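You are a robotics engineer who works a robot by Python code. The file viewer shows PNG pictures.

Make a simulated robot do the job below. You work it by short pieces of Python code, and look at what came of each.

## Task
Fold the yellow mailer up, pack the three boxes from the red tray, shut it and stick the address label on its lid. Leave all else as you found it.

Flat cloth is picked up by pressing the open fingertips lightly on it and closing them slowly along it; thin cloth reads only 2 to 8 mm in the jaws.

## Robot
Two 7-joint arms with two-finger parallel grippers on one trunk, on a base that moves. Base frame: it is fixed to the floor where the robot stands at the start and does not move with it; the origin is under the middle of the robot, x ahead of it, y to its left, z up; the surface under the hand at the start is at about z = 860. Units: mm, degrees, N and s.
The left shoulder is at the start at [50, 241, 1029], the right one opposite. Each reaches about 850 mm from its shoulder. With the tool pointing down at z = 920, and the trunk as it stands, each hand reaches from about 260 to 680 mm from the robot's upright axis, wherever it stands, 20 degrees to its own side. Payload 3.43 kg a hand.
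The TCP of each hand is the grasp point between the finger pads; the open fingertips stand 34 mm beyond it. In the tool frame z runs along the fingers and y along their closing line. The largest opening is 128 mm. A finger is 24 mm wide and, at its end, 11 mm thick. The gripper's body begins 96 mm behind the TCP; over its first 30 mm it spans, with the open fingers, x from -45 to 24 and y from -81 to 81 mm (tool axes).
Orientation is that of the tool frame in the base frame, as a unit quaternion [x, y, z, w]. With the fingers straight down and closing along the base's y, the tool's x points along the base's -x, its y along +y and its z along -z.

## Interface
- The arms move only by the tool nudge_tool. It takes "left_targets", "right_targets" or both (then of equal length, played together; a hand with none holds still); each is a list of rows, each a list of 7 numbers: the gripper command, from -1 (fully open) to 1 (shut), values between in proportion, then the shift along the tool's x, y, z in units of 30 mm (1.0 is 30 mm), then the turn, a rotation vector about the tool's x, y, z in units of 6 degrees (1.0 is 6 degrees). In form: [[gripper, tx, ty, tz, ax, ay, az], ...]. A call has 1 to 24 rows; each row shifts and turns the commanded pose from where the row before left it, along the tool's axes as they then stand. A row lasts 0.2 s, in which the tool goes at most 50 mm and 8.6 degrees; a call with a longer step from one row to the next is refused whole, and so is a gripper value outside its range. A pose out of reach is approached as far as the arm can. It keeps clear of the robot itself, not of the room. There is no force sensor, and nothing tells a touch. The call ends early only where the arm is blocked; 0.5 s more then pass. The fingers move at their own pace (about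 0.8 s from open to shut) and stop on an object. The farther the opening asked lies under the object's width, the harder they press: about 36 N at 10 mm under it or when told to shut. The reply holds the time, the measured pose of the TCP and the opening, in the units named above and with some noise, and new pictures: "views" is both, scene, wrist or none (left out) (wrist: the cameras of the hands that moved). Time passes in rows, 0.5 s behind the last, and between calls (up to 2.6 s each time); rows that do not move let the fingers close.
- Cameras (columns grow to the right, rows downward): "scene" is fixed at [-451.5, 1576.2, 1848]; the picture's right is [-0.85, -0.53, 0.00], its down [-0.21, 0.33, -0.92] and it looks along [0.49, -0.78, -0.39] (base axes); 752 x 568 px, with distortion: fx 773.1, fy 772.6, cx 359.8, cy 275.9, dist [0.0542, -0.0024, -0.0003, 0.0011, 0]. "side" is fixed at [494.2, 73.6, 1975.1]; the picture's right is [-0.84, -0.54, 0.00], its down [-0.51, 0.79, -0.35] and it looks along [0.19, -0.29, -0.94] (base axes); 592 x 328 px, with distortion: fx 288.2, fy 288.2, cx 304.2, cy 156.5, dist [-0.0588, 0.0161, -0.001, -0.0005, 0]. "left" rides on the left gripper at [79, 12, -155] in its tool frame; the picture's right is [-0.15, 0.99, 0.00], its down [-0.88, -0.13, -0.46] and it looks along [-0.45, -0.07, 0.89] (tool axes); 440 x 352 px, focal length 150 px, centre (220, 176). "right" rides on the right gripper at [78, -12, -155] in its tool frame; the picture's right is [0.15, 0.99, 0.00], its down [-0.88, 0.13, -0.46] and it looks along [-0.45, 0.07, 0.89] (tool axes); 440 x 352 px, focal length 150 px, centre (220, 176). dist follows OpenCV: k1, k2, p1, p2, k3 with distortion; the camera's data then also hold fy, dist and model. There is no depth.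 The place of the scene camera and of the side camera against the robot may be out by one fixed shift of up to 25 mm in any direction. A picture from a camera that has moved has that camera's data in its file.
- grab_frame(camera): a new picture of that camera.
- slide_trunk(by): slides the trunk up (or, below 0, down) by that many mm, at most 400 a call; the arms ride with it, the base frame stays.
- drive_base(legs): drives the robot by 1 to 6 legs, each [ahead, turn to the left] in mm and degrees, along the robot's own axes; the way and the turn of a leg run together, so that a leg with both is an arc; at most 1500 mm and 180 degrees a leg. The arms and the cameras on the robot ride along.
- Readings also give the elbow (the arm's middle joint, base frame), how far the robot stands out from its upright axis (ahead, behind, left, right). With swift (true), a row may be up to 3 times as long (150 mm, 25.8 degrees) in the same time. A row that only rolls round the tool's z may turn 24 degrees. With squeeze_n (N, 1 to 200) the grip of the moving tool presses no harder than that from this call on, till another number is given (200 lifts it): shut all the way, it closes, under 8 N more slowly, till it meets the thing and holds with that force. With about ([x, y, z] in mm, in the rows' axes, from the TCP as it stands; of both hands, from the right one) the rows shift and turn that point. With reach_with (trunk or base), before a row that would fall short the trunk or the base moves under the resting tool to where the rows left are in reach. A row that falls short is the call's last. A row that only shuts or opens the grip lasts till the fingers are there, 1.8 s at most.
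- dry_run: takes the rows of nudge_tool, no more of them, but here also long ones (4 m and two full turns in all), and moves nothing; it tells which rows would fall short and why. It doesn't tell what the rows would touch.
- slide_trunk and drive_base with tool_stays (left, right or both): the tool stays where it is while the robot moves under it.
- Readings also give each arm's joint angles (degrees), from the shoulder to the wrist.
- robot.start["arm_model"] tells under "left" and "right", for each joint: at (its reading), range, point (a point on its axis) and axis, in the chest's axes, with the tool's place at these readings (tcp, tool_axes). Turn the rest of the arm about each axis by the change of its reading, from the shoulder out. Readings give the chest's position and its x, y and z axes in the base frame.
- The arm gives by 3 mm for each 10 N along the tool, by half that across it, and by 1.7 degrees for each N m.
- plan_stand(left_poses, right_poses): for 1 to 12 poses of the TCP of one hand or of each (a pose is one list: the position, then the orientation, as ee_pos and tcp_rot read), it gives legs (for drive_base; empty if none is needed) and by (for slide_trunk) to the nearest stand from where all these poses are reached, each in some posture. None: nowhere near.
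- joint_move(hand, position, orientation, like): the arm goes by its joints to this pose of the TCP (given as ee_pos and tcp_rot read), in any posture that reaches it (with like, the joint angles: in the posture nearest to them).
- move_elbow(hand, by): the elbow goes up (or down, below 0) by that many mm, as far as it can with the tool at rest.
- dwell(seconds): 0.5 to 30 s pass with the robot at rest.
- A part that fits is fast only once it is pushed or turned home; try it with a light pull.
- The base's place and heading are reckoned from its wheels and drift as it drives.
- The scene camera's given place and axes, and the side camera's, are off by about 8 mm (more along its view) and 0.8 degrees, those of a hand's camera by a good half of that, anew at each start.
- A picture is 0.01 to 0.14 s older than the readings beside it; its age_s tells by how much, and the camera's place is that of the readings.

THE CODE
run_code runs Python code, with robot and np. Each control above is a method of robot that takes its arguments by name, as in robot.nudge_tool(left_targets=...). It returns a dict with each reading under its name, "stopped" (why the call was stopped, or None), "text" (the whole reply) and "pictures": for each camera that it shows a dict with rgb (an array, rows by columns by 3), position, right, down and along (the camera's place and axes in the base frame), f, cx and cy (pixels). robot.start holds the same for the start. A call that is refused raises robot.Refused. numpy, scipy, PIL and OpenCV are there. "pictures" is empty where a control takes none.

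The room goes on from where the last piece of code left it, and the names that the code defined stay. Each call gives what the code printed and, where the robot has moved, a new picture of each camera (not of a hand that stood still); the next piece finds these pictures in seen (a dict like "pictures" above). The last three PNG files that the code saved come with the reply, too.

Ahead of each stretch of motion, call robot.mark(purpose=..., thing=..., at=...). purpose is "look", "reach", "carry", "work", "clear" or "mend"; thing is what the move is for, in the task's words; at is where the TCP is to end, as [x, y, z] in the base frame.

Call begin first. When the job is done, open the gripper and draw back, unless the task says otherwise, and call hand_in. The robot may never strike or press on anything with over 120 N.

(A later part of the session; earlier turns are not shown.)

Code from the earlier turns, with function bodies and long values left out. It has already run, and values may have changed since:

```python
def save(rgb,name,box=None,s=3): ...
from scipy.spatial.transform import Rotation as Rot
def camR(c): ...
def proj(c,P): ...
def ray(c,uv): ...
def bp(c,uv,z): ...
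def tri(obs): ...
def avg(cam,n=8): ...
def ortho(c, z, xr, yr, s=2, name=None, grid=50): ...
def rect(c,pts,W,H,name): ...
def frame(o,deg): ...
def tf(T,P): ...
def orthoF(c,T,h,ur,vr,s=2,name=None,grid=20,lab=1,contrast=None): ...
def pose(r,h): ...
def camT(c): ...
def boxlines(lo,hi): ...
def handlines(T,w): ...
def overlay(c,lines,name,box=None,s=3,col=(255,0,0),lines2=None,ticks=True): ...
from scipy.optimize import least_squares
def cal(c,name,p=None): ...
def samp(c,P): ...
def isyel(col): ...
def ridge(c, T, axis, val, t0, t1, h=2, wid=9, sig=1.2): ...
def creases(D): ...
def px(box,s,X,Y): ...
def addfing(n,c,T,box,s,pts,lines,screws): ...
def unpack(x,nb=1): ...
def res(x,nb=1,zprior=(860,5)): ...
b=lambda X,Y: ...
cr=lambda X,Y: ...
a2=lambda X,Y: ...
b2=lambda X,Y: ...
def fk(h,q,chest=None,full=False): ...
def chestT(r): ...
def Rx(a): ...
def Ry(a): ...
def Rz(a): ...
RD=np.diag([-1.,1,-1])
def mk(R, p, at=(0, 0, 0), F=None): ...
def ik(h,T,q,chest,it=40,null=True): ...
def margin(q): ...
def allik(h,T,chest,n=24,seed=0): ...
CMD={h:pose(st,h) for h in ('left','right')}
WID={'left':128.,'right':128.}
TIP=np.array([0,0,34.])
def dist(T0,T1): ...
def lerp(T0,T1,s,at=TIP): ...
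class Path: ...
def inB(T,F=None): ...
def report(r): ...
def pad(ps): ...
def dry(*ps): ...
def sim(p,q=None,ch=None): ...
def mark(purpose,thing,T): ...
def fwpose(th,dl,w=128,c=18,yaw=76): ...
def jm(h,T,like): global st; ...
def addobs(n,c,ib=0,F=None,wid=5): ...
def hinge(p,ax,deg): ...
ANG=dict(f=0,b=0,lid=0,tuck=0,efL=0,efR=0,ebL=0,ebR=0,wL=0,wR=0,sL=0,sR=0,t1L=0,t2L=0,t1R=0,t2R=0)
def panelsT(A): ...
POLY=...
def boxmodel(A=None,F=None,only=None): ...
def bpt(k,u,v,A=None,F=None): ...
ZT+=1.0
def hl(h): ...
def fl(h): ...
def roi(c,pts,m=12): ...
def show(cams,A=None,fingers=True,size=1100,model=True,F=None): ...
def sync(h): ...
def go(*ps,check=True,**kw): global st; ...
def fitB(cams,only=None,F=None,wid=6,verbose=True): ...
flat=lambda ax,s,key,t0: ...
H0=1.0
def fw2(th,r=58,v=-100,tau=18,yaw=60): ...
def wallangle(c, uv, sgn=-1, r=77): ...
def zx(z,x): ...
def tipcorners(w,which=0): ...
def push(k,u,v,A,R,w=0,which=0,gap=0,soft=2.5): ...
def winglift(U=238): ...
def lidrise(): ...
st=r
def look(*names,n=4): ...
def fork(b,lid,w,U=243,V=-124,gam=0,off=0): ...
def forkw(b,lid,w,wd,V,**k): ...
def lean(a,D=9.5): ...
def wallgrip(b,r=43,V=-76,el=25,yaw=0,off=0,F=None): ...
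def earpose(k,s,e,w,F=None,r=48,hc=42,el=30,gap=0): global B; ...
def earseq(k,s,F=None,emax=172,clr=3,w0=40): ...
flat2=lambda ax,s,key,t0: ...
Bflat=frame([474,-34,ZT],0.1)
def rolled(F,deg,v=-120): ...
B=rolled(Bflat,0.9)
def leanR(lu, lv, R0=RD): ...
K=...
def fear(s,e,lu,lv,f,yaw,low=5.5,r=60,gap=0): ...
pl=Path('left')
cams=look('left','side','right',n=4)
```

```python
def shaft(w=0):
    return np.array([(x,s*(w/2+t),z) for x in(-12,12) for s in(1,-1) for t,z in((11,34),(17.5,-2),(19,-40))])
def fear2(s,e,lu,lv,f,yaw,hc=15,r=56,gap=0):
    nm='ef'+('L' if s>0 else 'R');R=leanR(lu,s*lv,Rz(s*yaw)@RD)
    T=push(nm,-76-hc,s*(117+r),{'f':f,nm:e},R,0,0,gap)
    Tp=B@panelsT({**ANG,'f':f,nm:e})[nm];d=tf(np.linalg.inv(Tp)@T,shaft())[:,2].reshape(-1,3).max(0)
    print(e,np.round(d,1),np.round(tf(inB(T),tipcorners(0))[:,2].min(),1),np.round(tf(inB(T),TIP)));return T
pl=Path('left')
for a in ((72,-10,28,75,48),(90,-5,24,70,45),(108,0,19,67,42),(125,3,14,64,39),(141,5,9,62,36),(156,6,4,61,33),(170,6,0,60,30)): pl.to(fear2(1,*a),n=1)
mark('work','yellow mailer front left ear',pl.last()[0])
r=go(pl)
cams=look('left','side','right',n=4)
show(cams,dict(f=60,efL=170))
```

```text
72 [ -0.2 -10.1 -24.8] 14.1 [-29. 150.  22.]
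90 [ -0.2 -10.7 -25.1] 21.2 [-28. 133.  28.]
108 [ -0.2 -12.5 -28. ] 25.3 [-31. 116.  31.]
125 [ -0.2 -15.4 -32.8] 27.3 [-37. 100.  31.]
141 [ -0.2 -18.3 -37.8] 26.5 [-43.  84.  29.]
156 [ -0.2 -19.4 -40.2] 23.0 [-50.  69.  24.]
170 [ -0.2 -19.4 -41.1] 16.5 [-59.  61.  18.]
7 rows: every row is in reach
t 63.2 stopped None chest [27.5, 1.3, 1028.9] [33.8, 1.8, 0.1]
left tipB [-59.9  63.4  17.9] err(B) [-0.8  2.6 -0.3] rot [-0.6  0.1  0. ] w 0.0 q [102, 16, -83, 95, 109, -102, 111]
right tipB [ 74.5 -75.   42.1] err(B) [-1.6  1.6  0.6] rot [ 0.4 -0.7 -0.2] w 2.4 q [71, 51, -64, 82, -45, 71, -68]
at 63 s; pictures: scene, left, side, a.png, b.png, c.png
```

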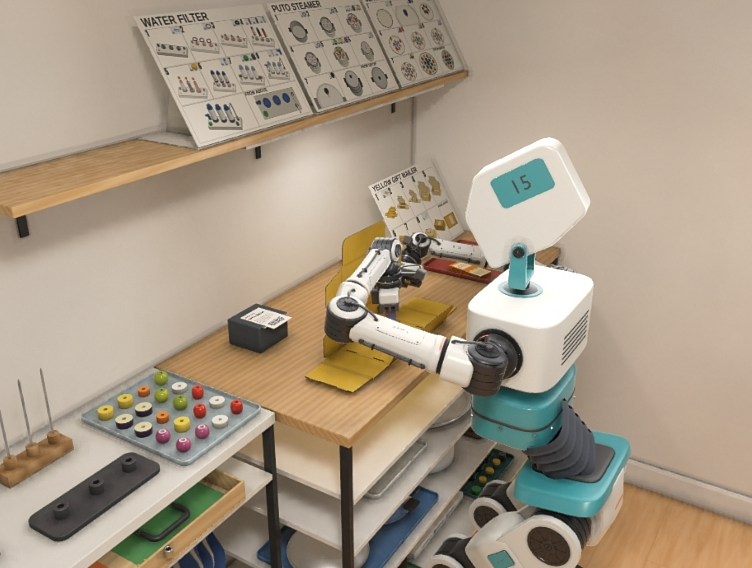

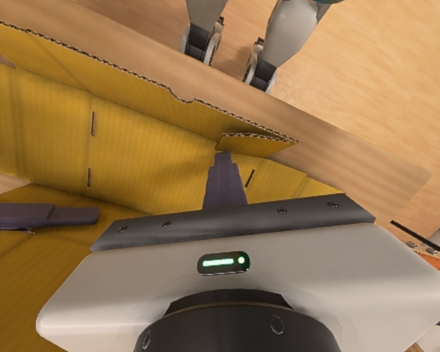

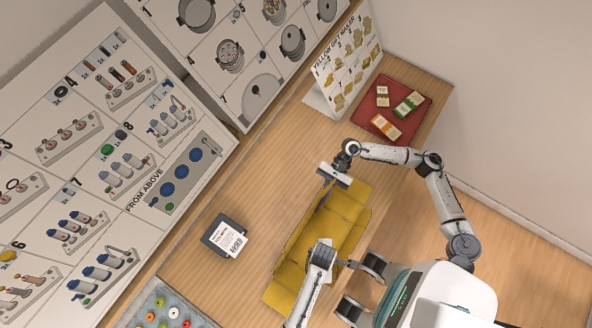

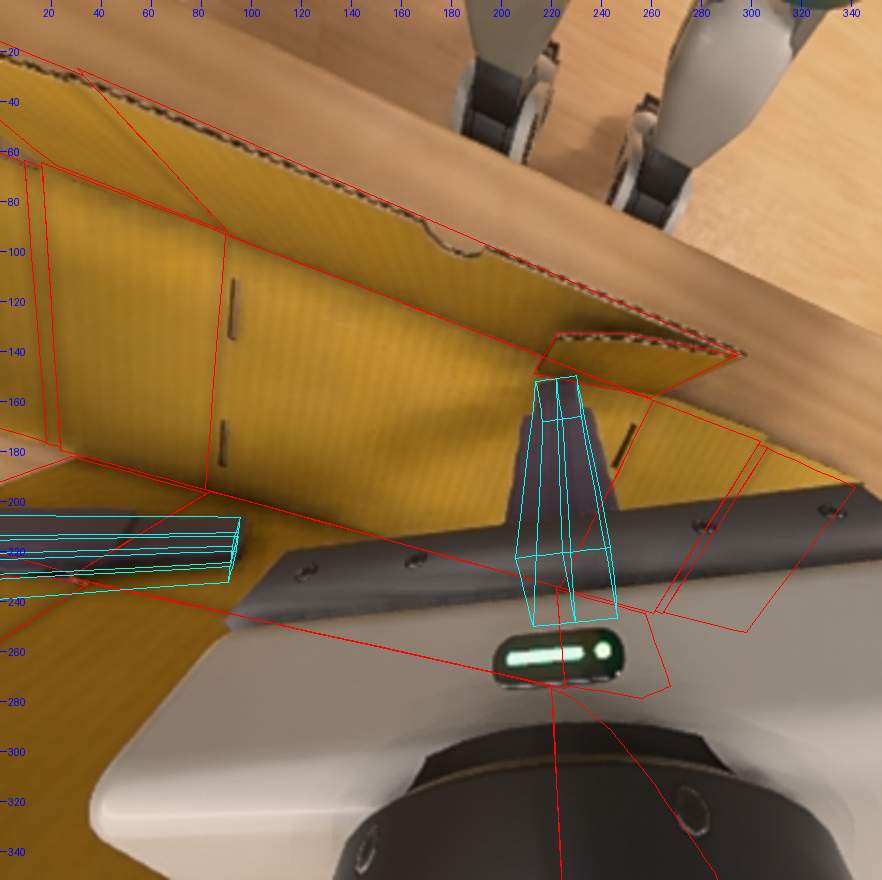

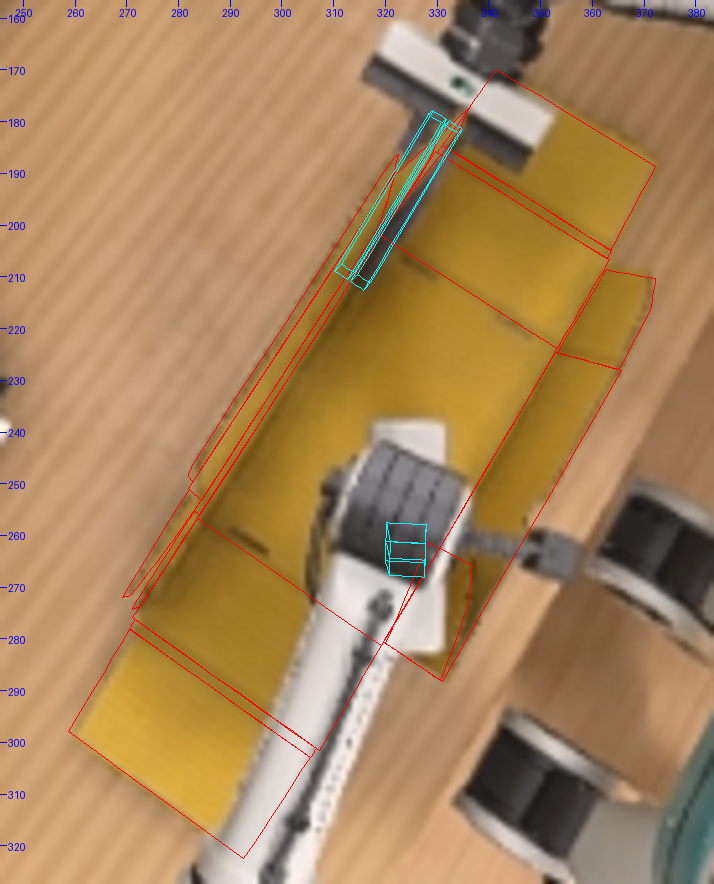

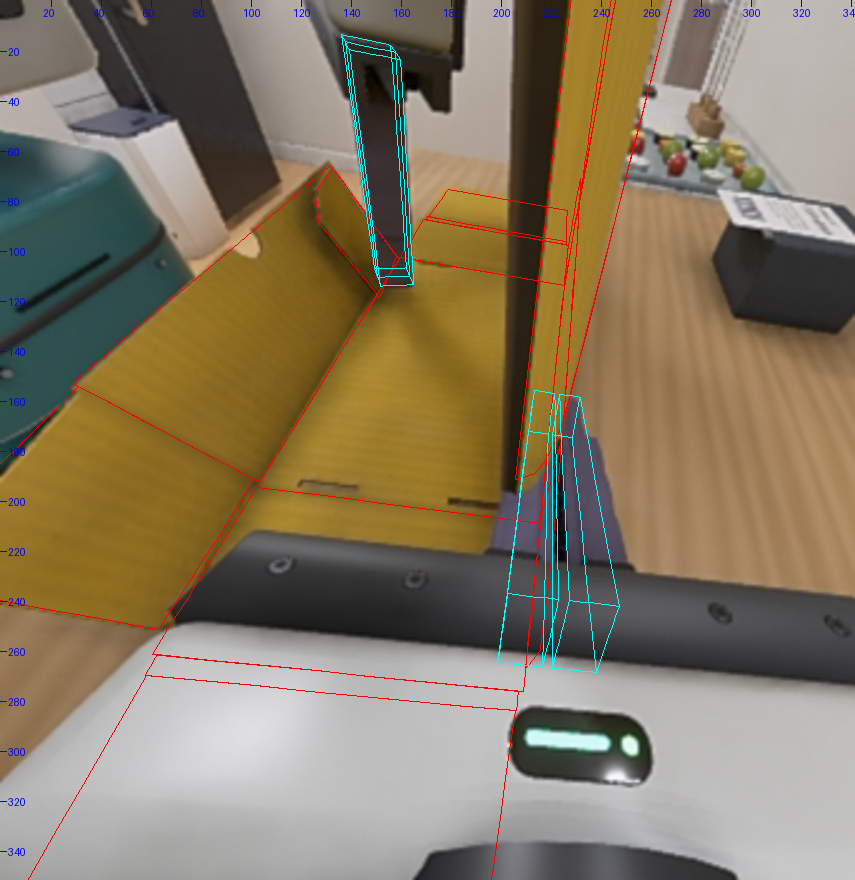

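```python
from matplotlib.path import Path as MP
```

```text
Traceback (most recent call last):
  File "code51", line 2, in <module>
    from matplotlib.path import Path as MP
ModuleNotFoundError: No module named 'matplotlib'
at 63 s; pictures: none, as the robot has not moved
```

```python
def boxpts(lo,hi,d=8):
    ax=[np.linspace(l,h,max(2,int(np.ceil(abs(h-l)/d))+1)) for l,h in zip(lo,hi)]
    G=np.stack(np.meshgrid(*ax,indexing='ij'),-1).reshape(-1,3)
    m=np.zeros(len(G),bool)
    for i in range(3): m|=np.isclose(G[:,i],lo[i])|np.isclose(G[:,i],hi[i])
    return G[m]
def handpts(w,h='left'):
    f=[];sh=[]
    for s in (1,-1):
        f.append(boxpts([-12,s*w/2,-2],[12,s*(w/2+11),34],6));sh.append(boxpts([-12,s*w/2,-96],[12,s*(w/2+18),-2],8))
    yy=max(68,w/2+18)
    a=np.radians(np.arange(0,360,20));cyl=np.array([(44*np.cos(t),44*np.sin(t),z) for t in a for z in np.arange(-280,-155,12)])
    cy=12 if h=='left' else -12
    return {'tip':np.concatenate(f),'shaft':np.concatenate(sh),'body':np.concatenate([boxpts([-24,-yy,-158],[24,yy,-96],10),boxpts([-45,-32,-140],[-24,32,-96],10),cyl]),'cam':np.concatenate([boxpts([66,cy-18,-188],[108,cy+18,-148],10),boxpts([40,cy-8,-195],[70,cy+8,-175],10)])}
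def polydist(P,poly):
    Q=np.array(poly,float);p=P[:,:2];d=np.full(len(P),1e9);ins=np.zeros(len(P),bool)
    for i in range(len(Q)):
        a,b=Q[i],Q[(i+1)%len(Q)];e=b-a;t=np.clip((p-a)@e/(e@e),0,1);d=np.minimum(d,np.linalg.norm(p-a-t[:,None]*e,axis=1))
        if e[1]!=0: ins^=((a[1]>p[:,1])!=(b[1]>p[:,1]))&(p[:,0]<a[0]+(p[:,1]-a[1])*e[0]/e[1])
    d[ins]=0;return np.hypot(d,P[:,2]-H0)
from scipy.spatial import cKDTree
def clear(h,T,w,A=None,F=None,thr=8,other=None,skip=()):
    A={**ANG,**(A or {})};F=B if F is None else F;PT=panelsT(A);out=[];HP=handpts(w,h)
    o='left' if h=='right' else 'right';To,wo=other or (CMD[o],WID[o]);tree=cKDTree(tf(To,np.concatenate(list(handpts(wo,o).values()))))
    for part,P in HP.items():
        Pw=tf(T,P)
        for k in POLY:
            if k in skip: continue
            d=polydist(tf(np.linalg.inv(F@PT[k]),Pw),POLY[k]).min()
            if d<thr: out.append('%s-%s %.0f'%(part,k,d))
        on=Pw[:,0]>310
        if on.any() and Pw[on,2].min()-ZT<thr: out.append('%s-table %.0f'%(part,Pw[on,2].min()-ZT))
        d=tree.query(Pw)[0].min()
        if d<25: out.append('%s-HAND %.0f'%(part,d))
    return out
def chk(p,As=None,**k):
    for i,(T,w) in enumerate(p.P):
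        A=As(i) if callable(As) else (As[i] if isinstance(As,list) else As)
        print(i,np.round(tf(inB(T,k.get('F')),TIP)).astype(int).tolist(),round(w),clear(p.h,T,w,A,**k))
def bear(s,e,lu,lv,yaw,b=90,hc=26,r=55,gap=0):
    nm='eb'+('L' if s>0 else 'R');R=leanR(lu,s*lv,Rz(s*yaw)@RD)
    return push(nm,76+hc,s*(117+r),{'b':b,nm:e},R,0,0,gap)
ANG.update(f=70,efL=85)
def tp(lu,lv,yaw,p,s=1): return mk(leanR(lu,s*lv,Rz(s*yaw)@RD),(p[0],s*p[1],p[2]),TIP)
pl=Path('left').via([tp(5,8,30,(-32,72,24)),tp(3,20,28,(-8,115,28)),tp(3,36,25,(10,190,30)),tp(8,50,22,(70,218,28)),tp(14,54,20,(104,205,24)),bear(1,0,15,54,20,gap=7)],v=32,a=7.5)
n0=len(pl);chk(pl,dict(efL=170),skip=['efL'])
BE=((12,14,54,20),(35,8,51,20),(58,0,47,20),(80,-7,43,20),(100,-13,37,20),(120,-18,30,20),(139,-21,22,20),(156,-22,14,20),(170,-22,8,20))
p2=Path('left',pl.last()[0],0)
for a in BE: p2.to(bear(1,*a),n=1)
print(len(p2));chk(p2,lambda i:dict(ebL=BE[min(i,len(BE)-1)][0]))
q=sim(pl);sim(p2,q);
```

```text
0 [-36, 73, 23] 0 []
1 [-20, 94, 26] 0 []
2 [-9, 119, 28] 0 []
3 [-1, 146, 29] 0 []
4 [8, 172, 29] 0 []
5 [25, 194, 29] 0 []
6 [50, 208, 29] 0 []
7 [78, 214, 27] 0 []
8 [101, 198, 25] 0 []
9 [99, 167, 29] 0 []
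11
0 [81, 167, 29] 0 ['tip-ebL 1']
1 [56, 166, 22] 0 ['tip-ebL 1']
2 [38, 157, 17] 0 ['tip-ebL 1', 'tip-sL 5']
3 [30, 139, 18] 0 ['tip-ebL 1', 'tip-sL 8']
4 [26, 120, 20] 0 ['tip-ebL 1']
5 [22, 109, 20] 0 []
6 [18, 97, 20] 0 ['shaft-efL 5']
7 [22, 89, 20] 0 []
8 [25, 81, 20] 0 []
9 [39, 73, 20] 0 []
10 [51, 69, 21] 0 ['tip-ebL 1']
[(19, 0), (23, 0), (27, 0), (29, 0), (31, 0), (31, 0), (30, 0), (26, 0), (22, 0), (24, 0)] [ 82.  39. -67.  60. 128. -91.  45.]
[(27, 0), (33, 0), (40, 0), (40, 0), (33, 0), (30, 0), (27, 0), (28, 0), (28, 0), (31, 0), (28, 0)] [102.  25. -84. 105.  83. -87. 100.]
at 63 s; pictures: none, as the robot has not moved
```

```python
mark('reach','yellow mailer back left ear',pl.last()[0])
r=go(pl)
cams=look('left','side','right',n=4)
show(cams,dict(f=70,efL=85))
```

```text
10 rows: every row is in reach
t 65.6 stopped None chest [27.5, 1.3, 1028.5] [33.8, 1.8, 0.1]
left tipB [102.1 167.7  29.8] err(B) [2.9 0.1 0.6] rot [-0.4  0.3 -0. ] w 0.0 q [80, 38, -64, 59, 126, -93, 45]
right tipB [ 74.7 -75.   42. ] err(B) [-1.4  1.6  0.6] rot [ 0.4 -0.8 -0.1] w 2.4 q [71, 51, -64, 82, -45, 71, -68]
at 66 s; pictures: scene, left, side, a.png, b.png, c.png
```

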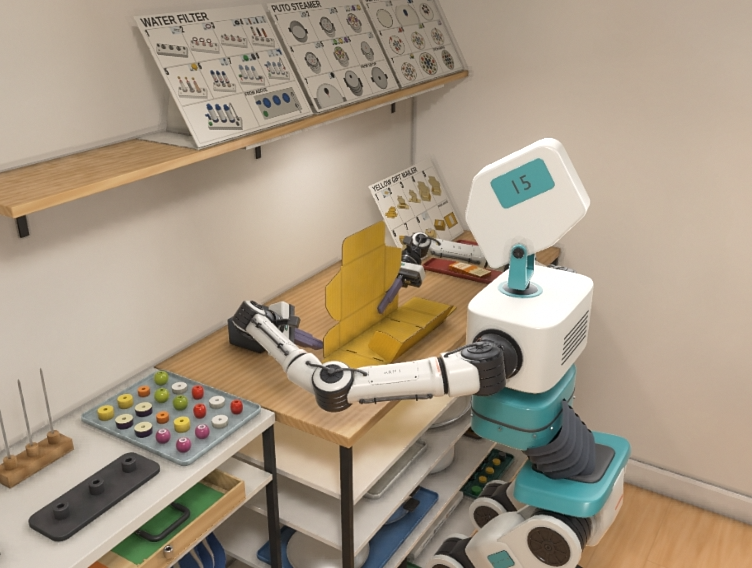

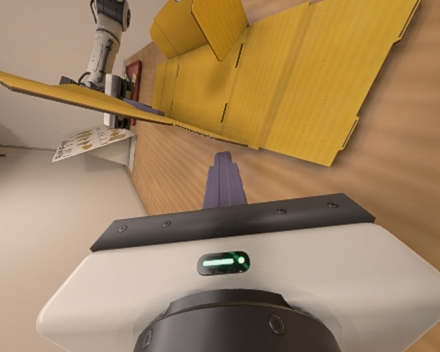

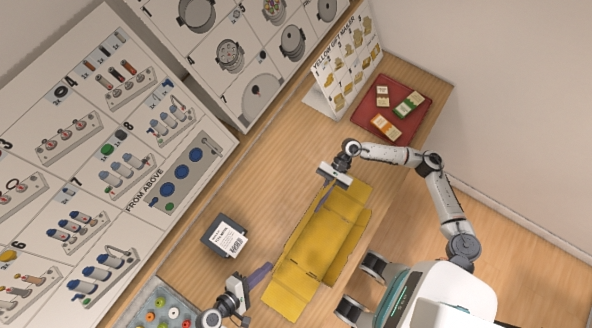

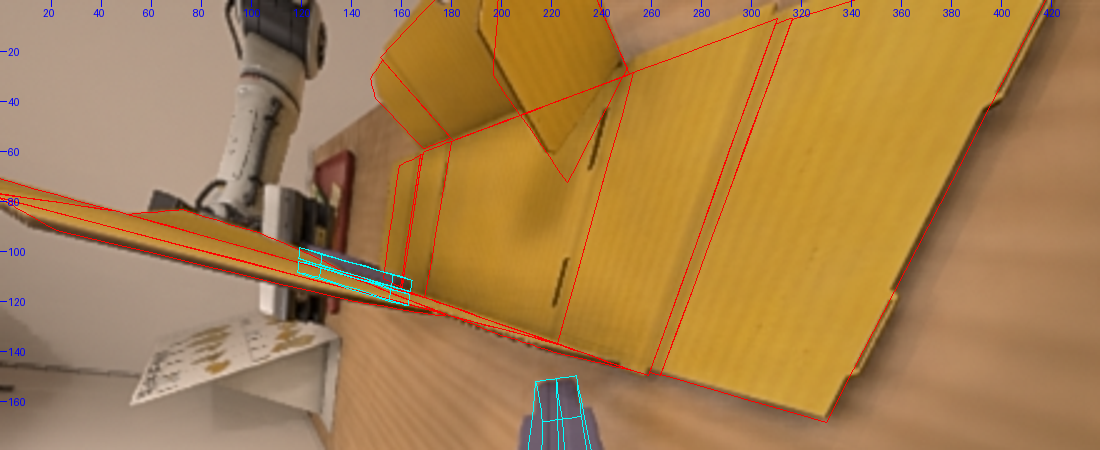

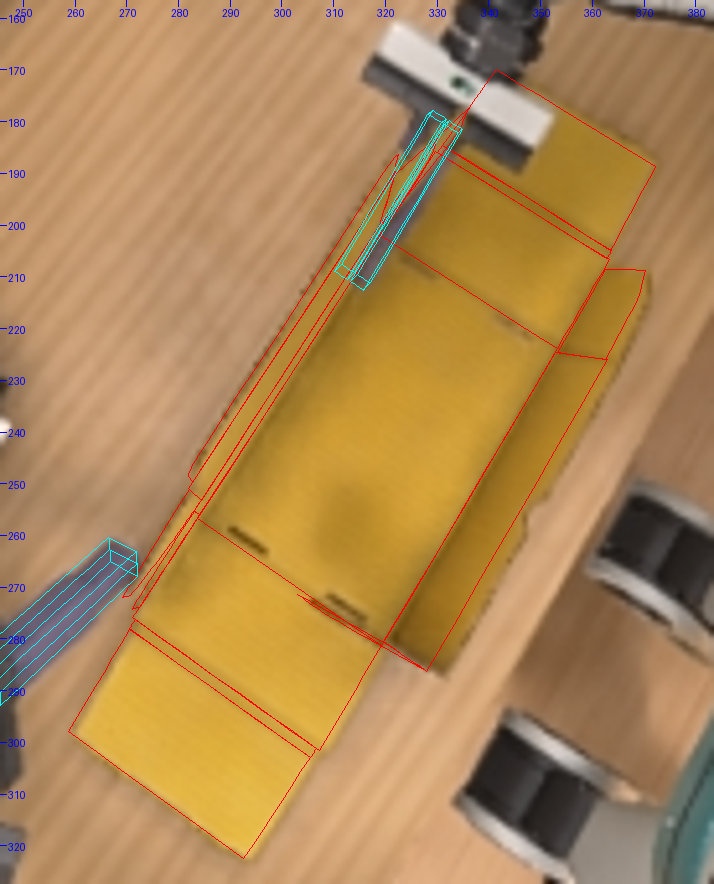

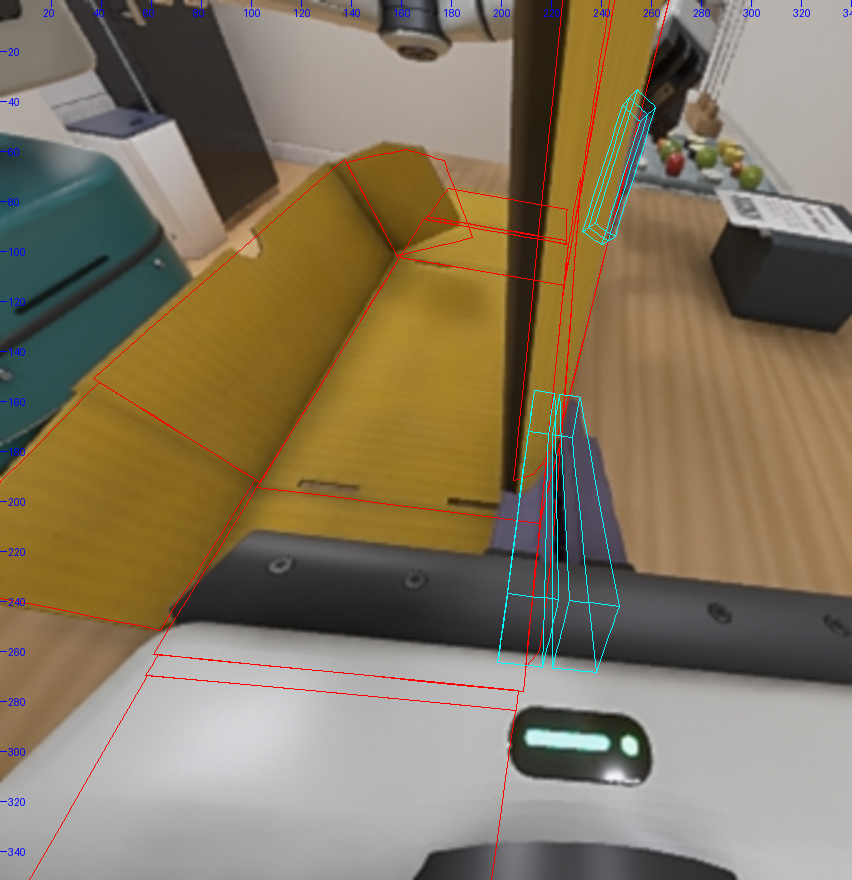

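```python
VIEW={}
def show(cams,A=None,fingers=True,size=1100,model=True,F=None,only=None,m=12):
    for c,nm in zip(cams,'abc'):
        L=boxmodel(A,F);bx=[int(b) for b in roi(c,boxmodel(A,F,only),m)];s=min(size/(bx[2]-bx[0]),size*.8/(bx[3]-bx[1]))
        VIEW[nm]=(c,bx,s)
        overlay(c,L if model else [],nm+'.png',bx,s,lines2=(fl('left')+fl('right')) if fingers else None)
def fitA(obs,free,A=None,pose=False):
    A0={**ANG,**(A or {})}
    def mkF(x): return B@frame([x[-3],x[-2],0],x[-1]) if pose else B
    def f(x):
        A1={**A0,**dict(zip(free,x))};r=[]
        for nm,k,(u,v),XY in obs:
            c,bx,s=VIEW[nm];r+=list(proj(c,bpt(k,u,v,A1,mkF(x)))-px(bx,s,*XY))
        return np.r_[r,(x-x0)*0.01]
    x0=np.array([A0[k] for k in free]+([0,0,0] if pose else []),float)
    s=least_squares(f,x0);print(dict(zip(free,np.round(s.x,1).tolist())),s.x[len(free):],np.round(s.fun[:-len(x0)],1))
    return dict(zip(free,s.x)),mkF(s.x)
show(cams,dict(f=70,efL=85))
a_,_=fitA([('a','efL',(-79,189.5),(551,153)),('a','efL',(-136,189.5),(478,30)),('b','f',(-153,117),(446,677)),('c','efL',(-79,189.5),(459,224)),('c','f',(-153,117),(331,163)),('c','f',(-153,-117),(78,384))],['f','efL'])
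show(cams,a_,only=['f','efL','floor'])
```

```text
{'f': 59.9, 'efL': 89.6} [] [-1.   3.5  0.8 -1.1 -1.2  0.3  2.1  0.8 -0.4  0.9 -2.4  0.1]
at 66 s; pictures: a.png, b.png, c.png
```

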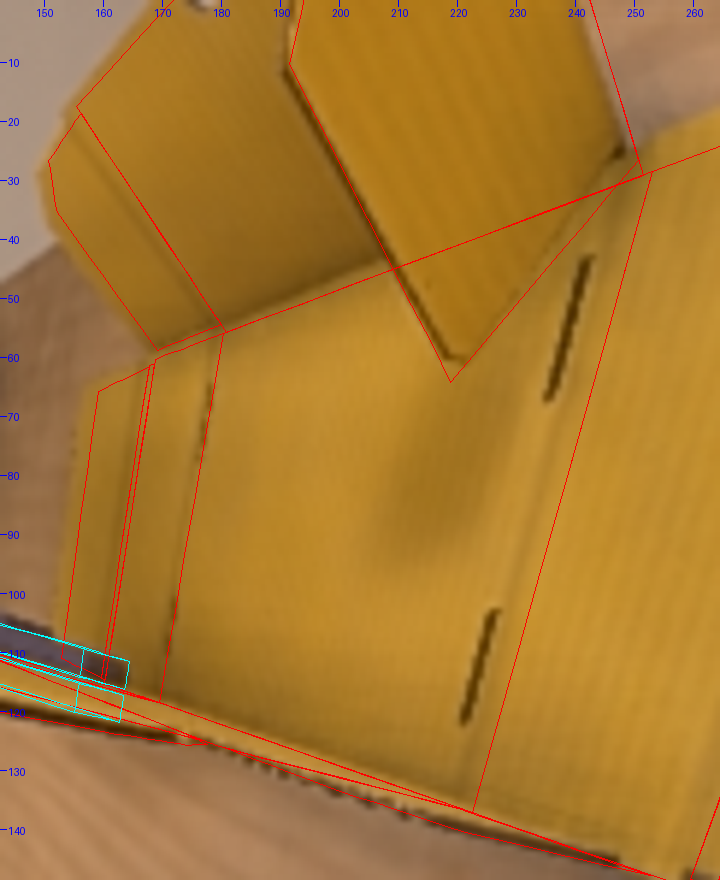

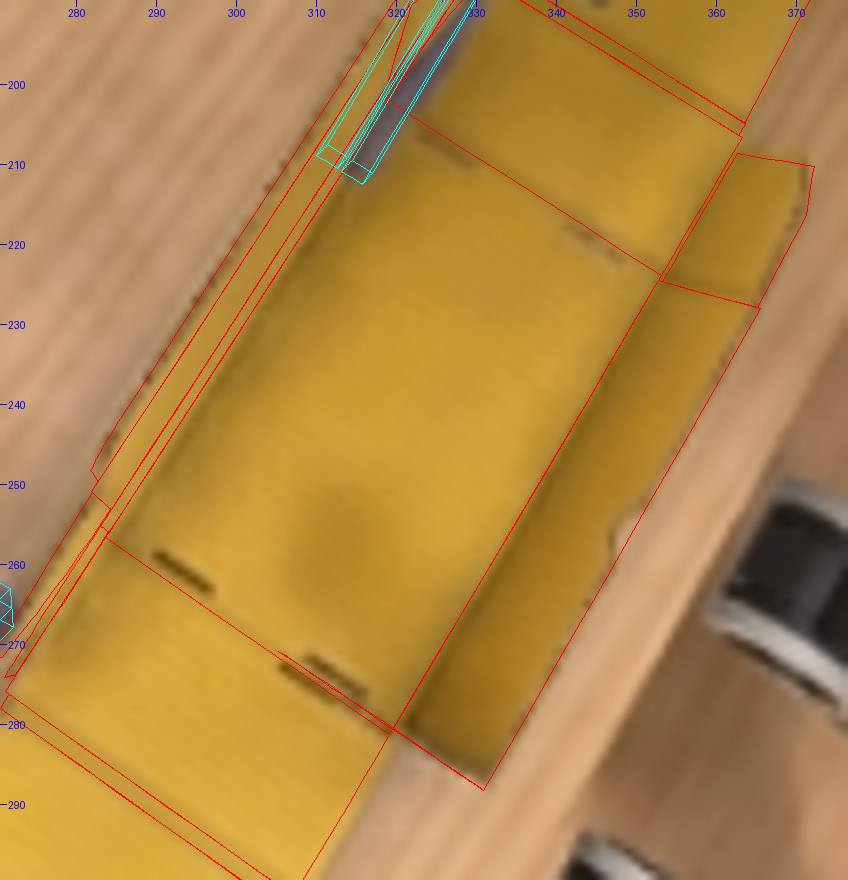

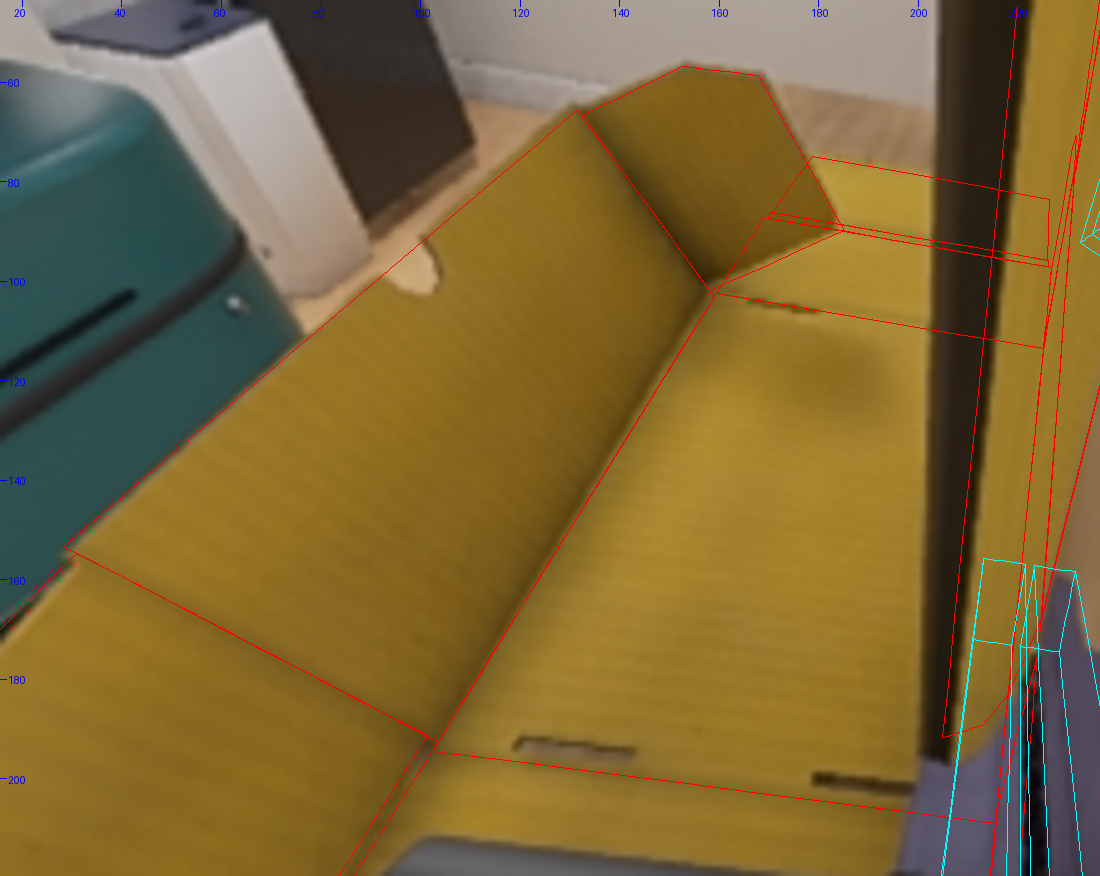

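```python
ANG.update(f=61,efL=90)
BE=((14,13,54,20),(35,8,51,20),(57,2,47,20),(78,-3,42,21),(98,-7,36,22),(117,-11,29,23),(135,-15,22,25),(152,-18,15,27),(168,-20,8,29))
pl=Path('left')
for a in BE: pl.to(bear(1,*a,hc=27),n=1)
print(len(pl));chk(pl,lambda i:dict(ebL=BE[min(i,len(BE)-1)][0]))
mark('work','yellow mailer back left ear',pl.last()[0])
r=go(pl)
cams=look('left','side','right',n=4)
show(cams,dict(ebL=168),only=['f','efL','floor','b','sL'])
```

```text
9
0 [79, 167, 29] 0 ['tip-ebL 1']
1 [56, 166, 23] 0 ['tip-ebL 1']
2 [38, 157, 18] 0 ['tip-ebL 1', 'tip-sL 6']
3 [30, 141, 19] 0 ['tip-ebL 1']
4 [26, 122, 21] 0 ['tip-ebL 1']
5 [18, 101, 23] 0 ['tip-ebL 1']
6 [22, 83, 23] 0 ['tip-ebL 1']
7 [34, 73, 22] 0 ['tip-ebL 1']
8 [49, 67, 22] 0 ['tip-ebL 1']
9 rows: every row is in reach
t 67.9 stopped None chest [27.6, 1.4, 1028.5] [33.8, 1.8, 0.1]
left tipB [50.6 66.8 21.7] err(B) [ 2.1 -0.3 -0.4] rot [-0.4 -0.   0.3] w 0.0 q [101, 24, -83, 103, 84, -89, 108]
right tipB [ 76.1 -74.5  41.1] err(B) [-0.2  2.1 -0.4] rot [ 0.2 -0.7 -0.2] w 2.4 q [71, 51, -64, 82, -45, 71, -68]
at 68 s; pictures: scene, left, side, a.png, b.png, c.png
```

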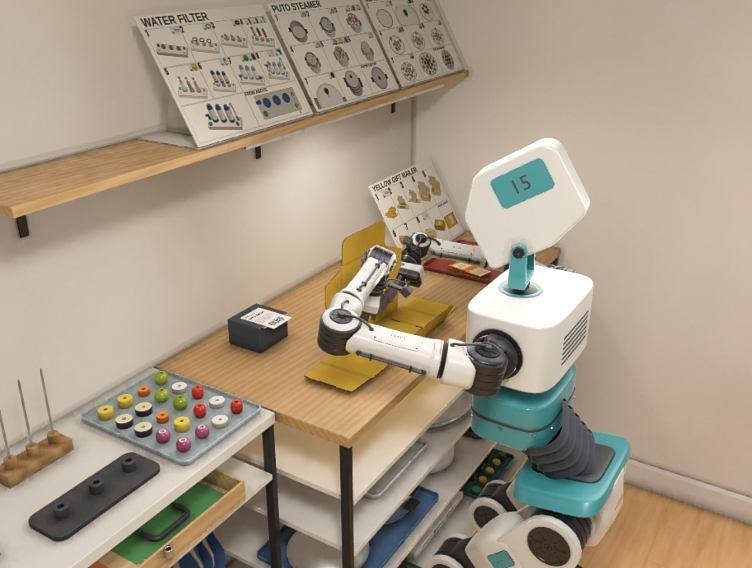

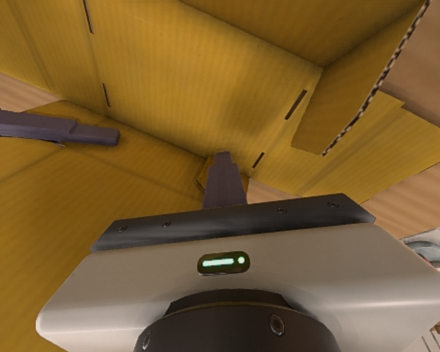

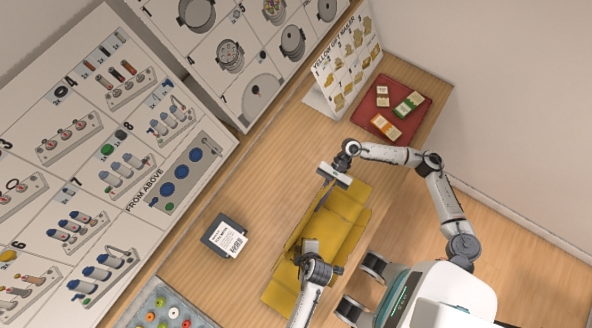

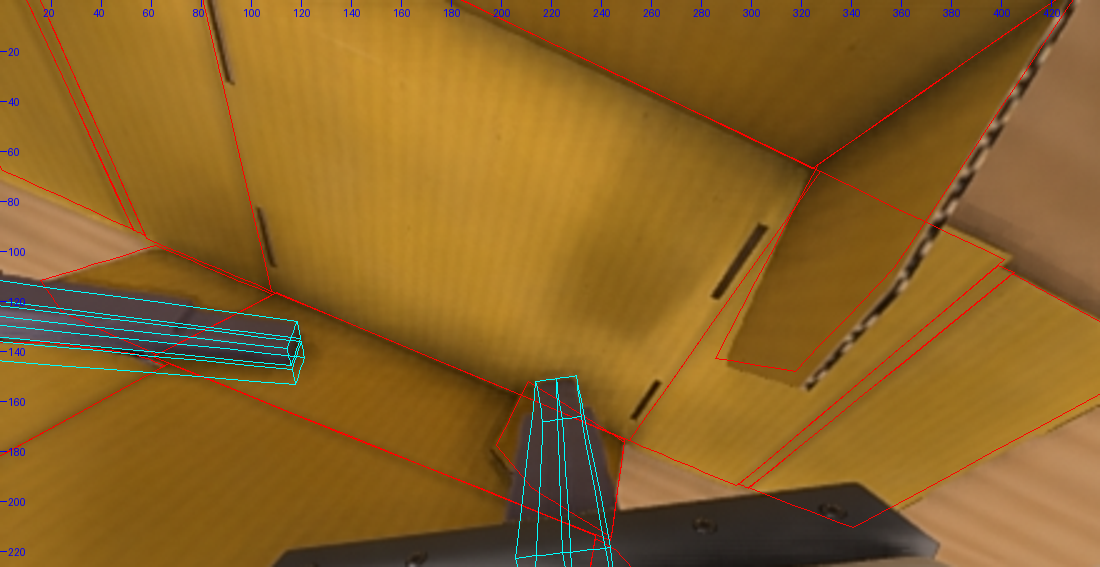

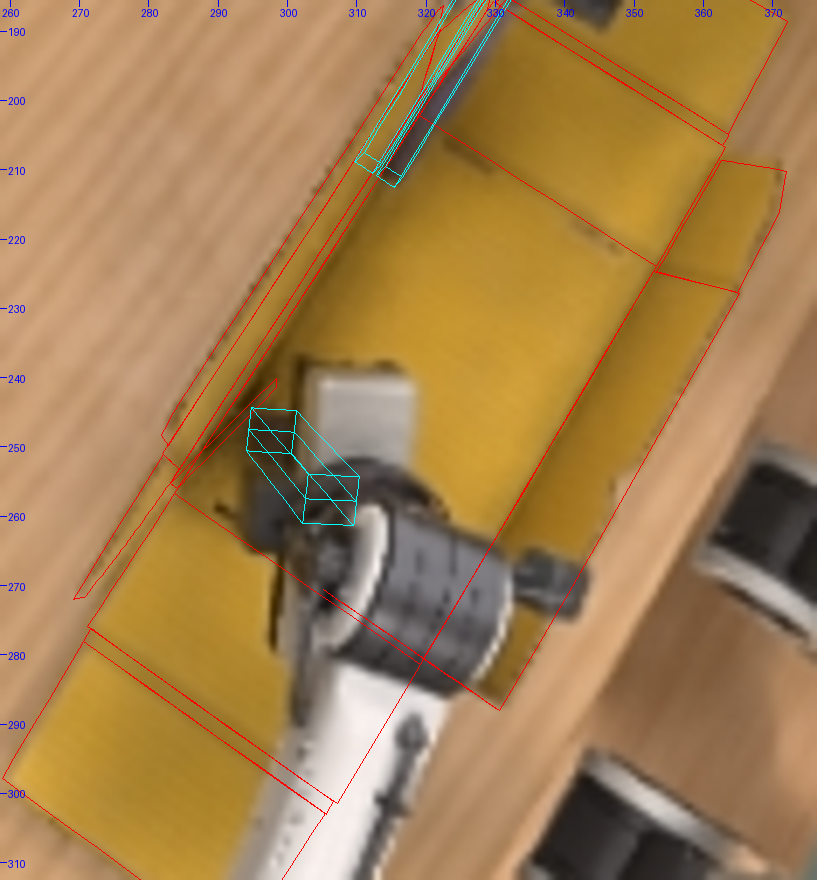

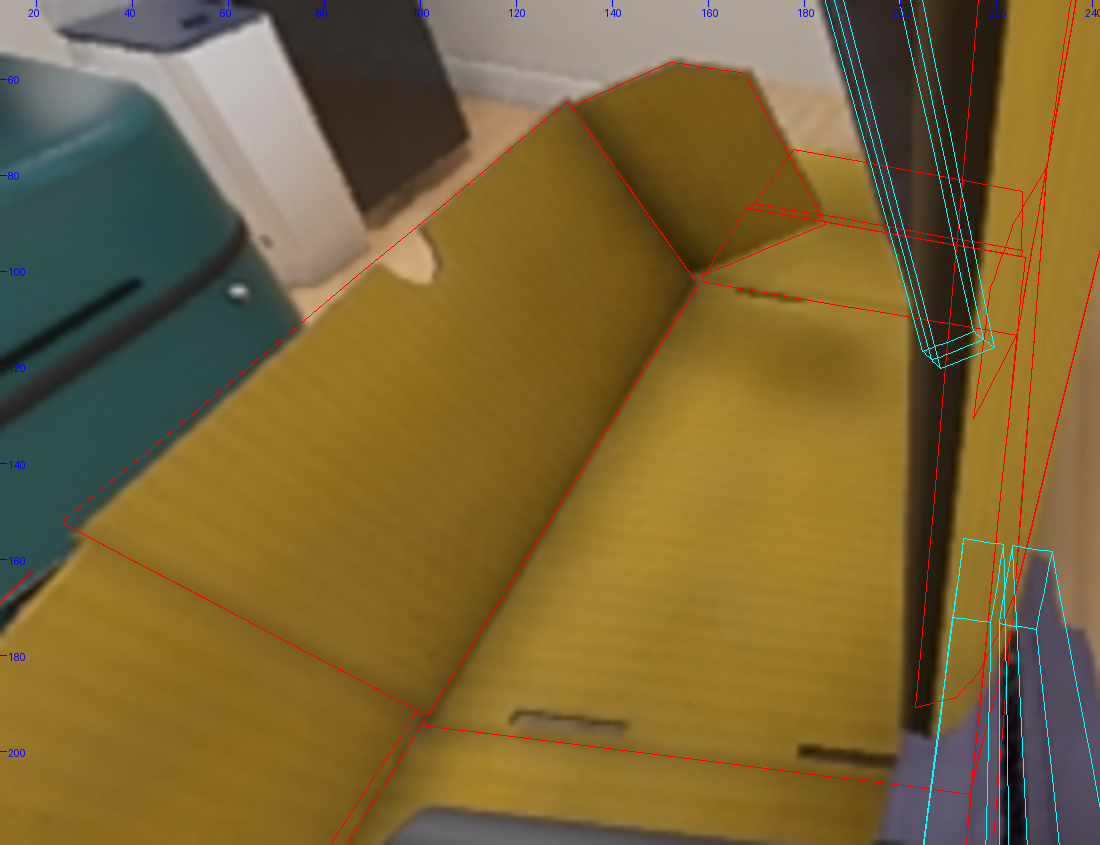

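```python
ANG.update(ebL=89,efL=87)
hovE=tp(0,0,45,(-44,119,103))
pl=Path('left').via([tp(-14,10,31,(26,78,24)),tp(-8,12,34,(18,102,30)),tp(-4,10,38,(20,130,48)),tp(0,4,42,(10,130,98)),hovE],v=26)
chk(pl,skip=['ebL'])
mark('reach','yellow mailer left ears',hovE)
r=go(pl)
cams=look('left','side','right',n=6)
show(cams,only=['f','efL','ebL','floor','b'])
```

```text
0 [28, 80, 25] 0 []
1 [19, 101, 31] 0 []
2 [19, 123, 45] 0 []
3 [16, 130, 70] 0 ['body-lid 4', 'body-wL 4']
4 [5, 129, 92] 0 []
5 [-19, 124, 101] 0 []
6 [-44, 119, 103] 0 []
7 rows: every row is in reach
t 69.8 stopped None chest [28.4, -1.1, 1031.6] [33.8, 1.8, 0.1]
left tipB [-46.2 119.5 102.1] err(B) [-2.2  0.3 -0.9] rot [-0.1 -0.2  0.2] w 0.0 q [116, 25, -85, 96, 116, -104, 120]
right tipB [ 75.9 -74.4  41.1] err(B) [-0.4  2.2 -0.4] rot [ 0.2 -0.7 -0.2] w 2.4 q [71, 51, -64, 82, -45, 71, -69]
at 70 s; pictures: scene, left, side, a.png, b.png, c.png
```

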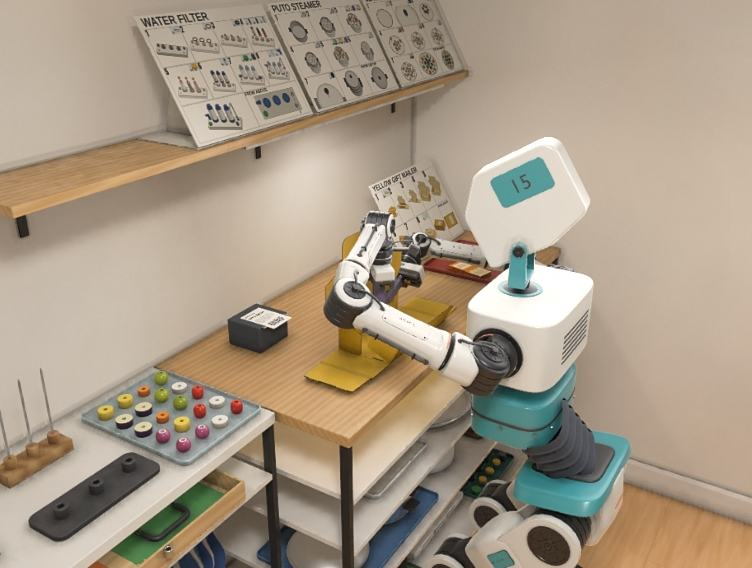

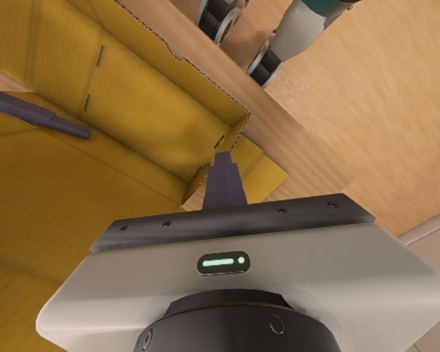

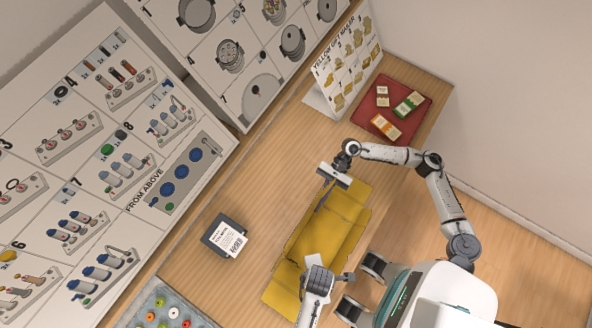

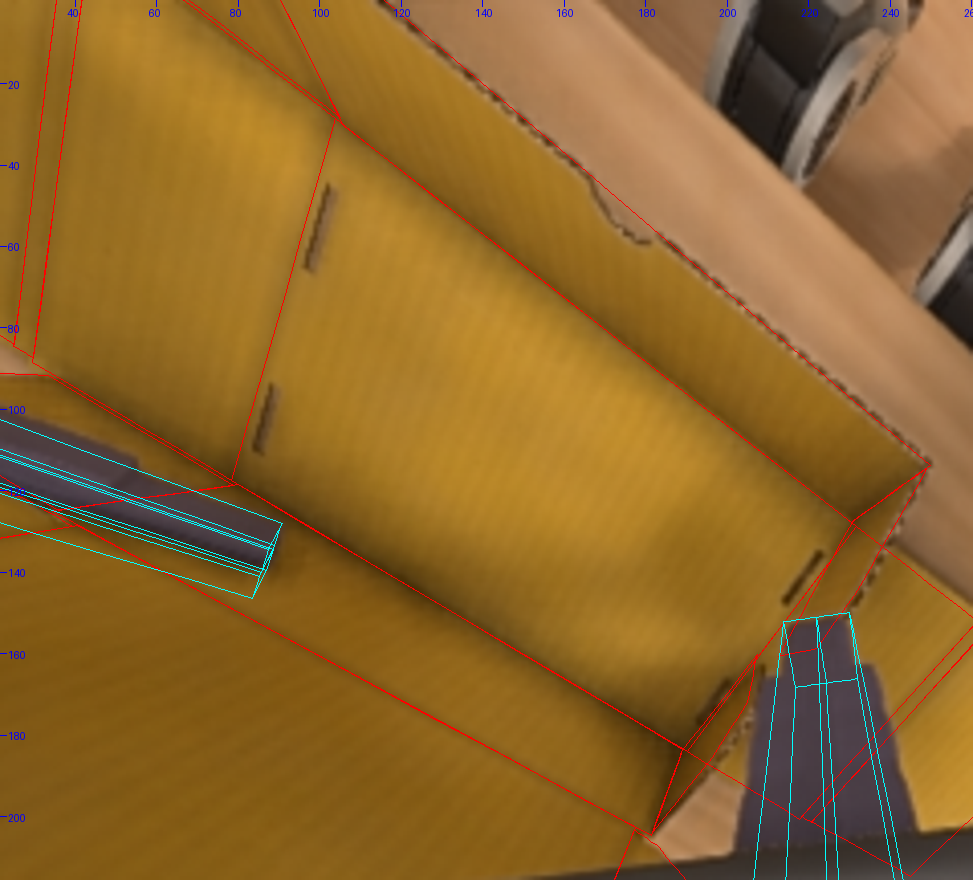

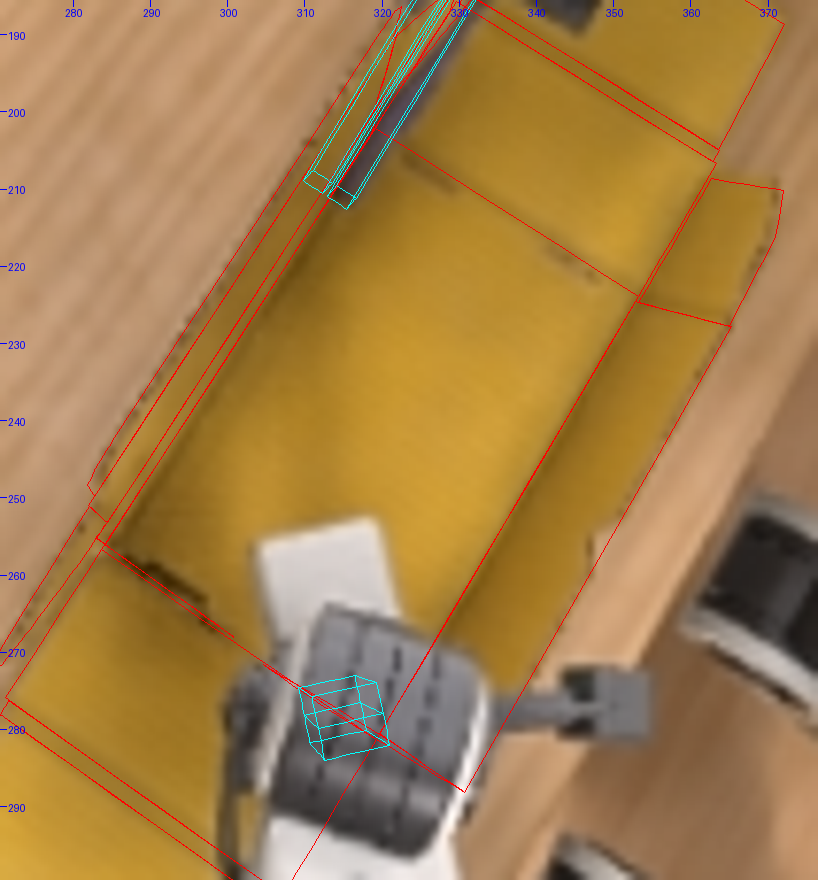

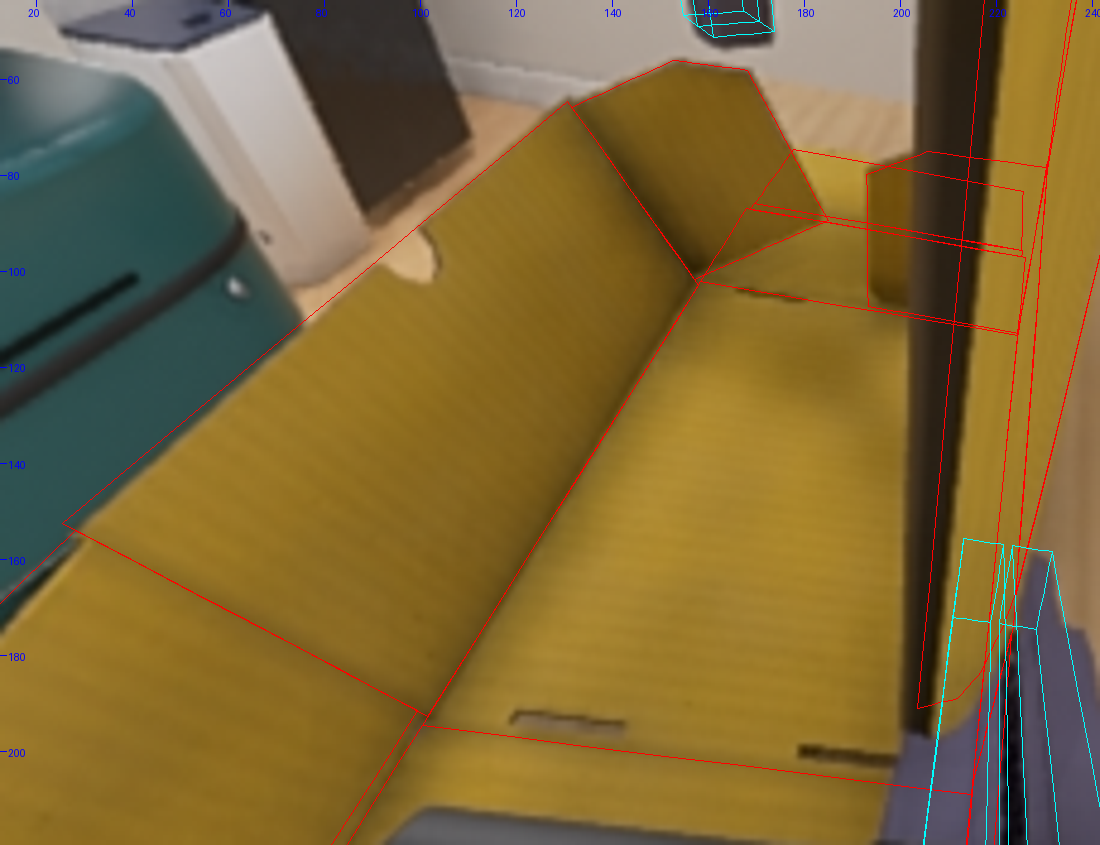

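```python
pl=Path('left')
for u,h in ((-43,92),(-36,86),(-27,80.5),(-18,75),(-9,70.5),(-1,67),(1,65)): pl.to(tp(0,0,45,(u,120.5,h)),n=1)
mark('work','yellow mailer left ears',pl.last()[0])
r=go(pl)
cams=look('left','side','right',n=6)
show(cams,dict(f=90),only=['f','efL','ebL','floor','b'])
```

```text
7 rows: every row is in reach
t 71.5 stopped None chest [28.0, -1.0, 1031.6] [33.8, 1.8, 0.1]
left tipB [ -0.  121.6  67.2] err(B) [-0.9  0.9  2.2] rot [-0.3 -0.   0.2] w 0.0 q [112, 24, -88, 90, 110, -102, 113]
right tipB [ 76.5 -74.2  41.1] err(B) [0.  2.6 0. ] rot [-0.2 -1.4 -0.1] w 2.4 q [72, 51, -64, 83, -46, 70, -68]
at 72 s; pictures: scene, left, side, a.png, b.png, c.png
```

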